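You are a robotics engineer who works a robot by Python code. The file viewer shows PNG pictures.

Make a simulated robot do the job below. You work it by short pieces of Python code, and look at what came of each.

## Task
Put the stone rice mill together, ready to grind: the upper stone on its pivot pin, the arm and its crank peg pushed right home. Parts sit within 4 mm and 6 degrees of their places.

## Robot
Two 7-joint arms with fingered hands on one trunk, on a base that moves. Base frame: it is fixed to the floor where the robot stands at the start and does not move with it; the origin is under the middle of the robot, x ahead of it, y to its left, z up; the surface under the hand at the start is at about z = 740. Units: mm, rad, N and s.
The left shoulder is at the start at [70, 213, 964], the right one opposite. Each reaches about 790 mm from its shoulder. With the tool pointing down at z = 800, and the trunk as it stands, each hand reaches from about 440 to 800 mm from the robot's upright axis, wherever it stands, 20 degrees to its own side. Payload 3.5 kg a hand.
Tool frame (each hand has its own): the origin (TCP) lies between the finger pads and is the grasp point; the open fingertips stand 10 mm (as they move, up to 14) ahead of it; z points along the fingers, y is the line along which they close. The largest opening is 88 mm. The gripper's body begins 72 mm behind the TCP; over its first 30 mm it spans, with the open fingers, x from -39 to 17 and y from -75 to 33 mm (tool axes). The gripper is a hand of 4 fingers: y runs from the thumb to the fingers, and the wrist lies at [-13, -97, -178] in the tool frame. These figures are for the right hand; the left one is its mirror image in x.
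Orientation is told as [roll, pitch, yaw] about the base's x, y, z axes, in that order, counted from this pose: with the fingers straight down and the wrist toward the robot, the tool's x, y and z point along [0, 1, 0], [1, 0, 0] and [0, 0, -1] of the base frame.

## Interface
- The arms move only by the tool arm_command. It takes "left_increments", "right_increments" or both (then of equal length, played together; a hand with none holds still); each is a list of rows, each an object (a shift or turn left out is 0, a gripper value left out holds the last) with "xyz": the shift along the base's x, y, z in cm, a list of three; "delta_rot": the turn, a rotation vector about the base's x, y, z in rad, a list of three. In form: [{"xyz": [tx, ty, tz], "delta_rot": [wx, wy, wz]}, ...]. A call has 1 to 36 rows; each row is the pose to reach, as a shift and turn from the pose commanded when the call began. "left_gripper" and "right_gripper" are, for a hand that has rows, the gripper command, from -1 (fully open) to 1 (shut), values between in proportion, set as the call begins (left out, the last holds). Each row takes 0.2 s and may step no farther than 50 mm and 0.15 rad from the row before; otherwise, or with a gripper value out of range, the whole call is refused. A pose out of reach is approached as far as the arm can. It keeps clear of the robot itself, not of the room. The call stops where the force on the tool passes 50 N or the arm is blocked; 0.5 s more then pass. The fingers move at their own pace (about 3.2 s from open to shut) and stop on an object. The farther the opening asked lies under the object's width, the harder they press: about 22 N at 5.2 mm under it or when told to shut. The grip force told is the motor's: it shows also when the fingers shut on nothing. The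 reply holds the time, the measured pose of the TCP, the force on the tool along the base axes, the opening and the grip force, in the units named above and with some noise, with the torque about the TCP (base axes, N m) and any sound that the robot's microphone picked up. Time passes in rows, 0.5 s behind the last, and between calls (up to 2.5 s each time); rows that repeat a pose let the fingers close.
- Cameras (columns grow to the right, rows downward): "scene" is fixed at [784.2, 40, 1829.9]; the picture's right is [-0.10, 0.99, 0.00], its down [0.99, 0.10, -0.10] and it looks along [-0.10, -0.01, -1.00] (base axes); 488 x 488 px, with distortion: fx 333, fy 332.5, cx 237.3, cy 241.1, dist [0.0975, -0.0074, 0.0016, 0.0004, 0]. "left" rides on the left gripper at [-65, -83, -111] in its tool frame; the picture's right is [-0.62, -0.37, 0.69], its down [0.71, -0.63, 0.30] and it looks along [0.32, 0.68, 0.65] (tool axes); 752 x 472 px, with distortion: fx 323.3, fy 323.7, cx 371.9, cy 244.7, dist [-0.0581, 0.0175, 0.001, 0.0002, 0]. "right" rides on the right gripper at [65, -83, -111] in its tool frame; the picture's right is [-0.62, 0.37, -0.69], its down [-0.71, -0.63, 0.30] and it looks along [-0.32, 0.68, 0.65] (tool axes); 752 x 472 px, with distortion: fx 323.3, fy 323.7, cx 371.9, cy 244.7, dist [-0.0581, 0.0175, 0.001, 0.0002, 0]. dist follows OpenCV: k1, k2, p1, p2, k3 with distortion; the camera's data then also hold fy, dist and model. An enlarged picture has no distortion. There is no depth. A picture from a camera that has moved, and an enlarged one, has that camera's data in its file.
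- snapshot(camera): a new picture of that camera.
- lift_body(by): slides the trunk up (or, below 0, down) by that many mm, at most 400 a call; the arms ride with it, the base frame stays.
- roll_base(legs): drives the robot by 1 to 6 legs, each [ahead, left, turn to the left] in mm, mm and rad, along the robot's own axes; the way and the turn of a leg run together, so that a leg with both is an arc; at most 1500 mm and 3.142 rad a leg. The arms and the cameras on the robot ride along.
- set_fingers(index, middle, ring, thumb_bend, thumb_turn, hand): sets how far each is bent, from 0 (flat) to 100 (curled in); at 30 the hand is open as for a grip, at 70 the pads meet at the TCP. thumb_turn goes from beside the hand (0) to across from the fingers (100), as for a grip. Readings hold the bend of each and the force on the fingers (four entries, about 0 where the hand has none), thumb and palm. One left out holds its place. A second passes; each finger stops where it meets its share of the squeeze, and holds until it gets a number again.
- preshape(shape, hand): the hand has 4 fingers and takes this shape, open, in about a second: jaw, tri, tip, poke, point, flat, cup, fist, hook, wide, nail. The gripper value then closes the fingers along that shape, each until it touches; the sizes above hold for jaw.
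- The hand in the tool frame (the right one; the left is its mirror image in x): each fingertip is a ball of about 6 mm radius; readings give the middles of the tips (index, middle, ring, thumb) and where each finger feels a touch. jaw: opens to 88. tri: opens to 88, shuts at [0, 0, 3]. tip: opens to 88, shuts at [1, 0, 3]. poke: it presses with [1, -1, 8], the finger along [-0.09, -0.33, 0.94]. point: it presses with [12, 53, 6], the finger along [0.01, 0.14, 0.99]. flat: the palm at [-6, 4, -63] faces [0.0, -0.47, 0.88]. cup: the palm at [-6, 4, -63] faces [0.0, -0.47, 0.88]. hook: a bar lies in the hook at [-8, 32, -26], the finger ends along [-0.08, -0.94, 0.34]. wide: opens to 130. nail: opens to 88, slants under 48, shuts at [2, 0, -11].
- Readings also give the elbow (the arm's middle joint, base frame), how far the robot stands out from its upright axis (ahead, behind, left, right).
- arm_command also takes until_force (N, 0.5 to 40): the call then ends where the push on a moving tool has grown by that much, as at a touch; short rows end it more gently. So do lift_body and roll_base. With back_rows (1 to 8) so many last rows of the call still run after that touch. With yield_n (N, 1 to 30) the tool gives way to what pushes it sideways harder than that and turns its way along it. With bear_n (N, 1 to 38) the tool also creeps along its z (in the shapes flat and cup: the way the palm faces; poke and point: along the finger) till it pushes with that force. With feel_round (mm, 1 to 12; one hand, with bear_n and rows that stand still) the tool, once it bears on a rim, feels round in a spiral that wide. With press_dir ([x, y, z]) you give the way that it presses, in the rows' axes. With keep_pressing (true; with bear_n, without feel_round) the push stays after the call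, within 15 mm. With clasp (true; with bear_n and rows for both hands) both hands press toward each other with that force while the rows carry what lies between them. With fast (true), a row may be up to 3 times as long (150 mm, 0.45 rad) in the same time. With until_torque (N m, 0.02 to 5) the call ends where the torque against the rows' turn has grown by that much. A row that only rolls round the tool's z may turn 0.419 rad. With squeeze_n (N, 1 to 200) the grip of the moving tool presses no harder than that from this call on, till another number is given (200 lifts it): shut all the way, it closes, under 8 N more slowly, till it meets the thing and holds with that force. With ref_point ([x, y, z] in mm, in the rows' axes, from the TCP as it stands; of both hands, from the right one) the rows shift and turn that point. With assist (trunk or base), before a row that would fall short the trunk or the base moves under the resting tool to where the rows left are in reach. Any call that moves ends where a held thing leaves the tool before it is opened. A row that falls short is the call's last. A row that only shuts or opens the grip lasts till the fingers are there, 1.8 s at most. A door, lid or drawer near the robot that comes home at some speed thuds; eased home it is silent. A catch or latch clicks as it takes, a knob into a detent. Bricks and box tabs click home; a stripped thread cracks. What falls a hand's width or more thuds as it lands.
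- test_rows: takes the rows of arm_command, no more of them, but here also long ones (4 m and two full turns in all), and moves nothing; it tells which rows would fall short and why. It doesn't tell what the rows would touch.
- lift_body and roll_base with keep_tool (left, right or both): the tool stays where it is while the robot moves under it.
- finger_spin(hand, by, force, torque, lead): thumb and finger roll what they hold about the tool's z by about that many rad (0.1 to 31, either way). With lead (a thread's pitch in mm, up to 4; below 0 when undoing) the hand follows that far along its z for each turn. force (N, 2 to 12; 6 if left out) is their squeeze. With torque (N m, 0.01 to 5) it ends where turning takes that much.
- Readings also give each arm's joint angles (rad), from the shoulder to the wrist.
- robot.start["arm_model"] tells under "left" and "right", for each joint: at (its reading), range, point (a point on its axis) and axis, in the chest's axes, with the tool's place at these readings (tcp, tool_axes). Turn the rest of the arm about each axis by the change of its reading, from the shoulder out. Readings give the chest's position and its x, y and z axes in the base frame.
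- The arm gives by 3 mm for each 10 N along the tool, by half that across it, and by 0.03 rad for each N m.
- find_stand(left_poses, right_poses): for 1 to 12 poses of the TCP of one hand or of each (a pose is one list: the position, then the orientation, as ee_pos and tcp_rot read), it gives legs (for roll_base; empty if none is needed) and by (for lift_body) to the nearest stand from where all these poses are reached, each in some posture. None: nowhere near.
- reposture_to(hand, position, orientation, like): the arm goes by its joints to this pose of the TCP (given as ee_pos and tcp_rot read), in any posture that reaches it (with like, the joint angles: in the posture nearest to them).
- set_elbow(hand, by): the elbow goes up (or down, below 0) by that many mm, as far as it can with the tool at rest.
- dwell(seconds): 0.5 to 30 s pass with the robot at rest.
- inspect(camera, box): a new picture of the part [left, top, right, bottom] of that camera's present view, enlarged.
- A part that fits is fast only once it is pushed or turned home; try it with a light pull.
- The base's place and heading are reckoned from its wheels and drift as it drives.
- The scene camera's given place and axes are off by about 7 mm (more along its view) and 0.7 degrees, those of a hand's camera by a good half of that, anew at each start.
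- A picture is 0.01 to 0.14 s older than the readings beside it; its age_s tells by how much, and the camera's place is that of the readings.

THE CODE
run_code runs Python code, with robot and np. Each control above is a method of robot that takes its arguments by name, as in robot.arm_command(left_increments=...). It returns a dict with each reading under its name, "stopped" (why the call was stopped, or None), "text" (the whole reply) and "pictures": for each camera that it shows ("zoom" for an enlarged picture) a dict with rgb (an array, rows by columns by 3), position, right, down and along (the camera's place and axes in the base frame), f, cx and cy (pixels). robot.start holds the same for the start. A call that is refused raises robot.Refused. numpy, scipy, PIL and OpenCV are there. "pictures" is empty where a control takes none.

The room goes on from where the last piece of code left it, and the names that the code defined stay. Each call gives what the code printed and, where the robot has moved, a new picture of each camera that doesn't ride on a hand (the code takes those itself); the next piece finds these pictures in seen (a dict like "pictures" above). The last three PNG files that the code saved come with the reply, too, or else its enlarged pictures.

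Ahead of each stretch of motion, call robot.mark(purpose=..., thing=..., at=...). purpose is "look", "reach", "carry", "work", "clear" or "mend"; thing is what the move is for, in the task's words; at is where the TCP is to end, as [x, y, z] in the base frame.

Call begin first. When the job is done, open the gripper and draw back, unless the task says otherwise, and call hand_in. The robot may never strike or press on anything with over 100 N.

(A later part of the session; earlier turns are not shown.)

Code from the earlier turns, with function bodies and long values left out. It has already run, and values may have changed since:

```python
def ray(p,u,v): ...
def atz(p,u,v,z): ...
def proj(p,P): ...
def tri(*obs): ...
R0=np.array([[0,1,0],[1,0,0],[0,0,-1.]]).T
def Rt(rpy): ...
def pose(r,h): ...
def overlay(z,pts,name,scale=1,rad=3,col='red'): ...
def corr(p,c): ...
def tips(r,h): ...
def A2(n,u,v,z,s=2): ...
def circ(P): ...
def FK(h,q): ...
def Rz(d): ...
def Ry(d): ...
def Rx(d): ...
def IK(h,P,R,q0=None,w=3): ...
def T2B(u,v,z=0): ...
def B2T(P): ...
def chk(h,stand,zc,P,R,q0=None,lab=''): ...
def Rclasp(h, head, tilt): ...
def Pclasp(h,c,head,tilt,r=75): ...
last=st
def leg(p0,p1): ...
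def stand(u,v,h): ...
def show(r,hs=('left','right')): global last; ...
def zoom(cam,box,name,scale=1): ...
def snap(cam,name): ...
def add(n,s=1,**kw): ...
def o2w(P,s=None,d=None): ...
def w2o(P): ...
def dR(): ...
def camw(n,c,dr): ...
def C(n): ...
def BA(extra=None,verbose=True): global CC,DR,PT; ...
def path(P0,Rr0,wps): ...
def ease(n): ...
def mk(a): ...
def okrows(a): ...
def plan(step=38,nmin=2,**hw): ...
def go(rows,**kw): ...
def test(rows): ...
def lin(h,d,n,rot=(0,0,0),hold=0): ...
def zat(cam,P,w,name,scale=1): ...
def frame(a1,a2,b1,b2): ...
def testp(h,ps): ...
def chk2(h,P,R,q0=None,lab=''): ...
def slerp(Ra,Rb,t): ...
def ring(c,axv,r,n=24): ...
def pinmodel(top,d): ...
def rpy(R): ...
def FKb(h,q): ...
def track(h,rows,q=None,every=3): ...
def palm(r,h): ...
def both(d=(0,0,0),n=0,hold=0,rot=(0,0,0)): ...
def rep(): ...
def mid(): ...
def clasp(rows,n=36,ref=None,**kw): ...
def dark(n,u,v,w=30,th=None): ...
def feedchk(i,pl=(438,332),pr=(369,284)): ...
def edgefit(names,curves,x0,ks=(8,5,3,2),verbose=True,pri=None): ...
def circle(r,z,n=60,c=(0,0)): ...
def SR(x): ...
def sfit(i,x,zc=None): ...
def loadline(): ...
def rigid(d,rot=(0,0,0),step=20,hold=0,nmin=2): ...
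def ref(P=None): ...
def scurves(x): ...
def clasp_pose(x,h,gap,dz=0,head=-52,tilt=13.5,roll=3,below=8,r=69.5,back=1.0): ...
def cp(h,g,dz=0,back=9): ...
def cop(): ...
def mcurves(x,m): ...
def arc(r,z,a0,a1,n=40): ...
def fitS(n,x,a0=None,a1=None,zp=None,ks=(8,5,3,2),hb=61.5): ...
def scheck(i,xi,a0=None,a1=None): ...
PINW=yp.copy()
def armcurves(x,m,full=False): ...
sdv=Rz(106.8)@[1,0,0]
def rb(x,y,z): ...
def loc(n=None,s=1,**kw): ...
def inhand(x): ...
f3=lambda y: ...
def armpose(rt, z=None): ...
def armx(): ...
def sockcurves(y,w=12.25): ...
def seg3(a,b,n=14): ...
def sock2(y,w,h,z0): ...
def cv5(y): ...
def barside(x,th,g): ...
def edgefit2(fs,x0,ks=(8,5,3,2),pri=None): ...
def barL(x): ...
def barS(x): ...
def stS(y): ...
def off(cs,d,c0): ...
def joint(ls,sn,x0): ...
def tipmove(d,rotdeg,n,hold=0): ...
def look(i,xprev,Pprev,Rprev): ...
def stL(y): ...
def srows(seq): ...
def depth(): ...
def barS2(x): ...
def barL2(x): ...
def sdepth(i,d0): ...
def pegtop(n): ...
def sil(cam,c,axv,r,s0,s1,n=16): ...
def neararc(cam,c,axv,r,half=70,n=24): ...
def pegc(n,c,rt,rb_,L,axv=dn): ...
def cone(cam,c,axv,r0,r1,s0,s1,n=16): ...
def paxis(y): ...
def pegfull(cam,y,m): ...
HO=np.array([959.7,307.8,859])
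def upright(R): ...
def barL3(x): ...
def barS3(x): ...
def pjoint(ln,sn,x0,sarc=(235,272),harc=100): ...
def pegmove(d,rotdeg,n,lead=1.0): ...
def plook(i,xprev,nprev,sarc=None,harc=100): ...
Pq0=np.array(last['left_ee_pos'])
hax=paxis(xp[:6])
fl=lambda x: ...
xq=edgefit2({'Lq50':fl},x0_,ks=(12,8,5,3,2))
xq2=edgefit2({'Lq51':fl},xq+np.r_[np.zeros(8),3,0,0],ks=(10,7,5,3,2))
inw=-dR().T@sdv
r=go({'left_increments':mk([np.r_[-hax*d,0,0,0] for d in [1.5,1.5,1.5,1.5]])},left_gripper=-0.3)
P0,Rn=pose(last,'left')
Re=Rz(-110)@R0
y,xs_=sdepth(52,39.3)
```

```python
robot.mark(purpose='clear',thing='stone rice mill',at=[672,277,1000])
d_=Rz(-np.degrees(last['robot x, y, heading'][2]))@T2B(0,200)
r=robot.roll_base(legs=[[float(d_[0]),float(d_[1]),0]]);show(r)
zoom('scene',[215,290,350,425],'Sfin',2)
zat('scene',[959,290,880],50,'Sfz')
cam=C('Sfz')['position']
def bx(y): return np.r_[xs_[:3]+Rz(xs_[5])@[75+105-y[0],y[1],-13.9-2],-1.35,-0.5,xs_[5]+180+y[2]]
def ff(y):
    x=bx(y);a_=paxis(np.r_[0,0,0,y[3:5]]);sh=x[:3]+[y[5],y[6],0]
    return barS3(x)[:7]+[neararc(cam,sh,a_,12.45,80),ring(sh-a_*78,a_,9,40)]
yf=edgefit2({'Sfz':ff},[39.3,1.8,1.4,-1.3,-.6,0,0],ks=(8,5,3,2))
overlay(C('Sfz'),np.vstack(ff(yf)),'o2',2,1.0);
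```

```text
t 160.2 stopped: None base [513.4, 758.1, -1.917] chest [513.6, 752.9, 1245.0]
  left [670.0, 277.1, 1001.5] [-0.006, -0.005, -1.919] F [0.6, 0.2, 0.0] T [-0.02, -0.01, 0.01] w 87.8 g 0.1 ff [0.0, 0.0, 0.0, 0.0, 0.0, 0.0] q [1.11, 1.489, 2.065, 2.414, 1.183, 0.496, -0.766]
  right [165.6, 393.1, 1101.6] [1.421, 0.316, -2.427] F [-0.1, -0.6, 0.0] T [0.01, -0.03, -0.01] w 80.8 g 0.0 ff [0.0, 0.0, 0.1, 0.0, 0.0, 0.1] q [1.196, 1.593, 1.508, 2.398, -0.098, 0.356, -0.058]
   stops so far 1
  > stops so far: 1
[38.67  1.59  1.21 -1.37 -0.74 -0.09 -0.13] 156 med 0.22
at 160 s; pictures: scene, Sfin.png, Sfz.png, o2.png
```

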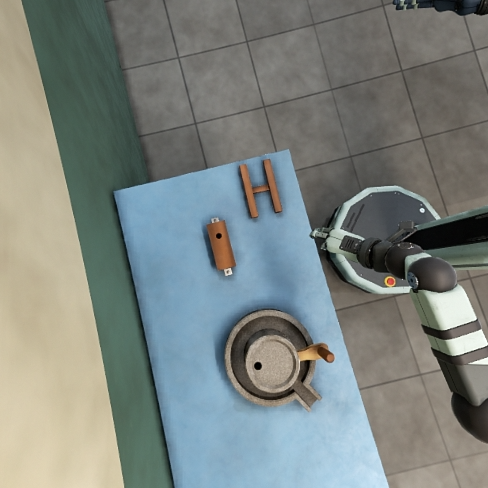

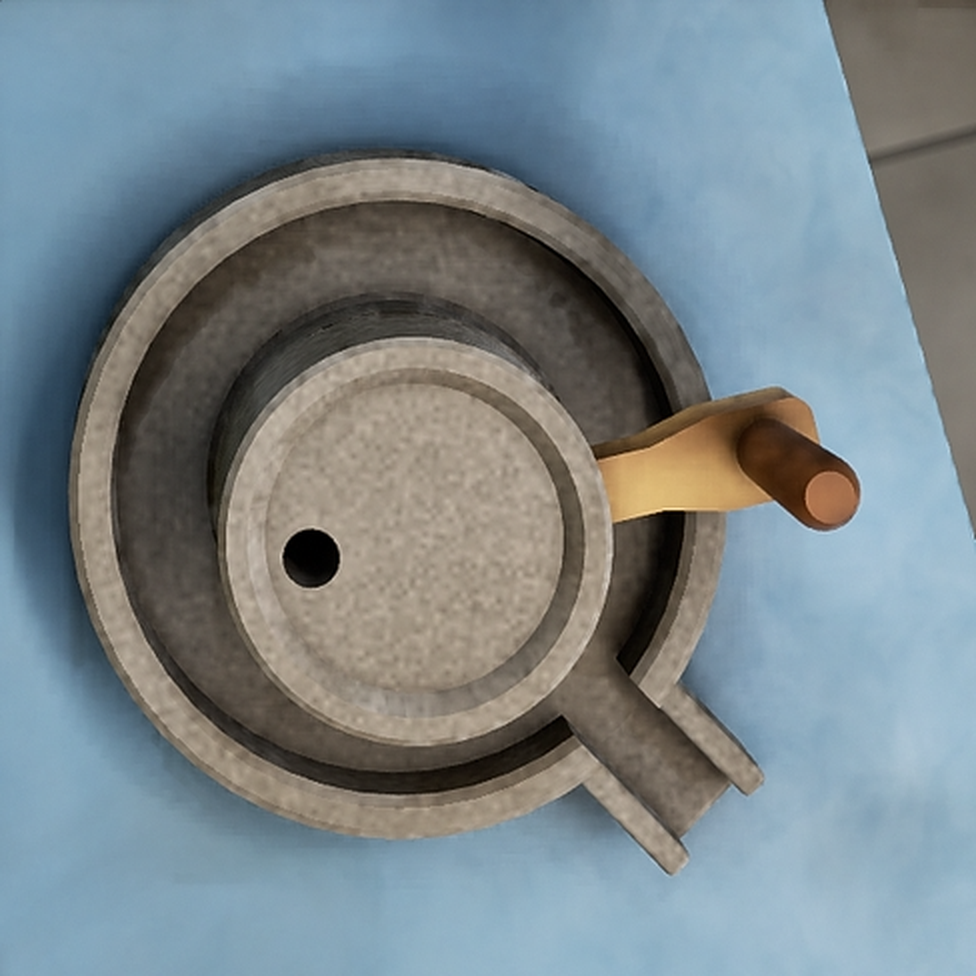

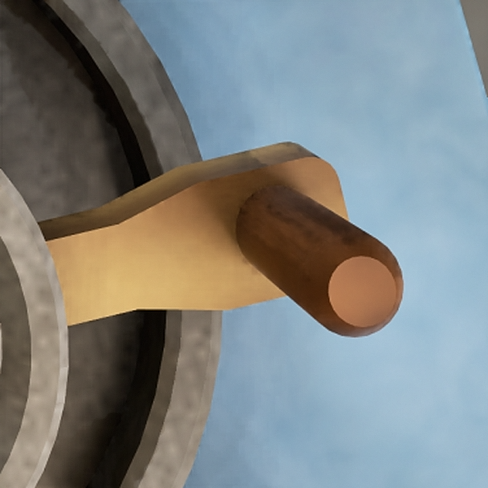

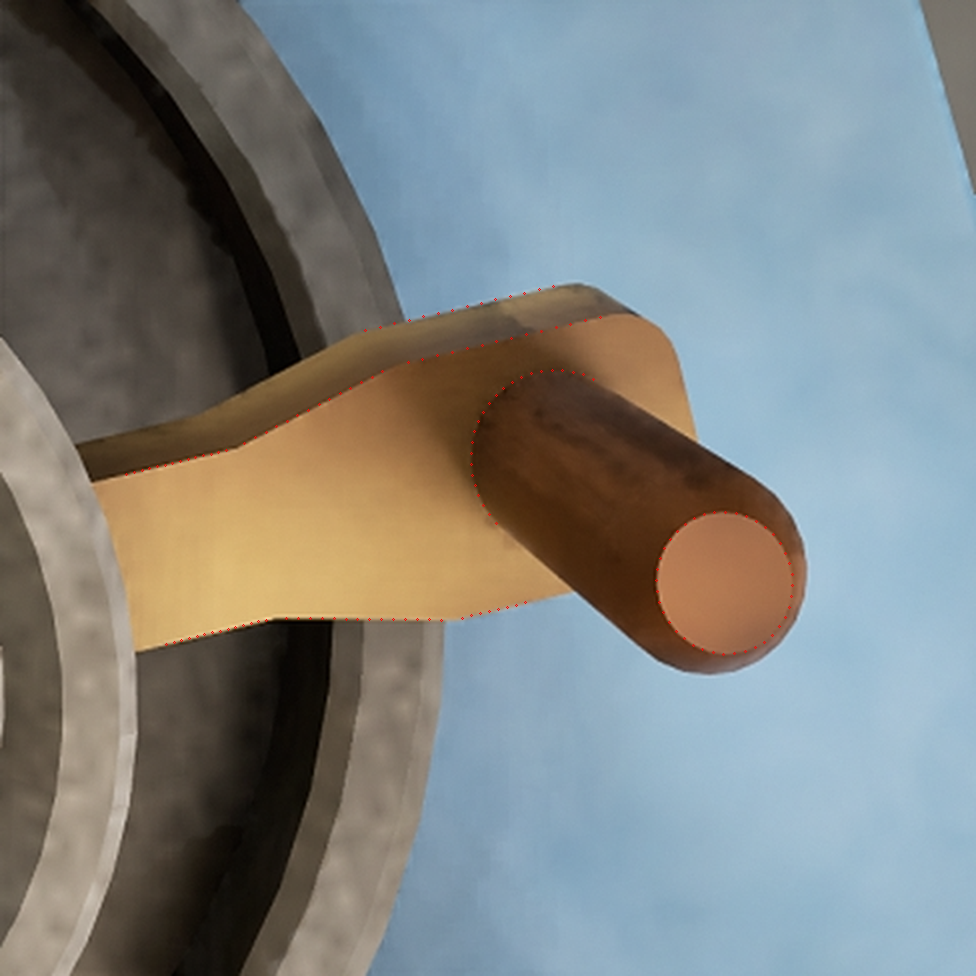

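Request:
hand_in()

```text
Handed in.
```

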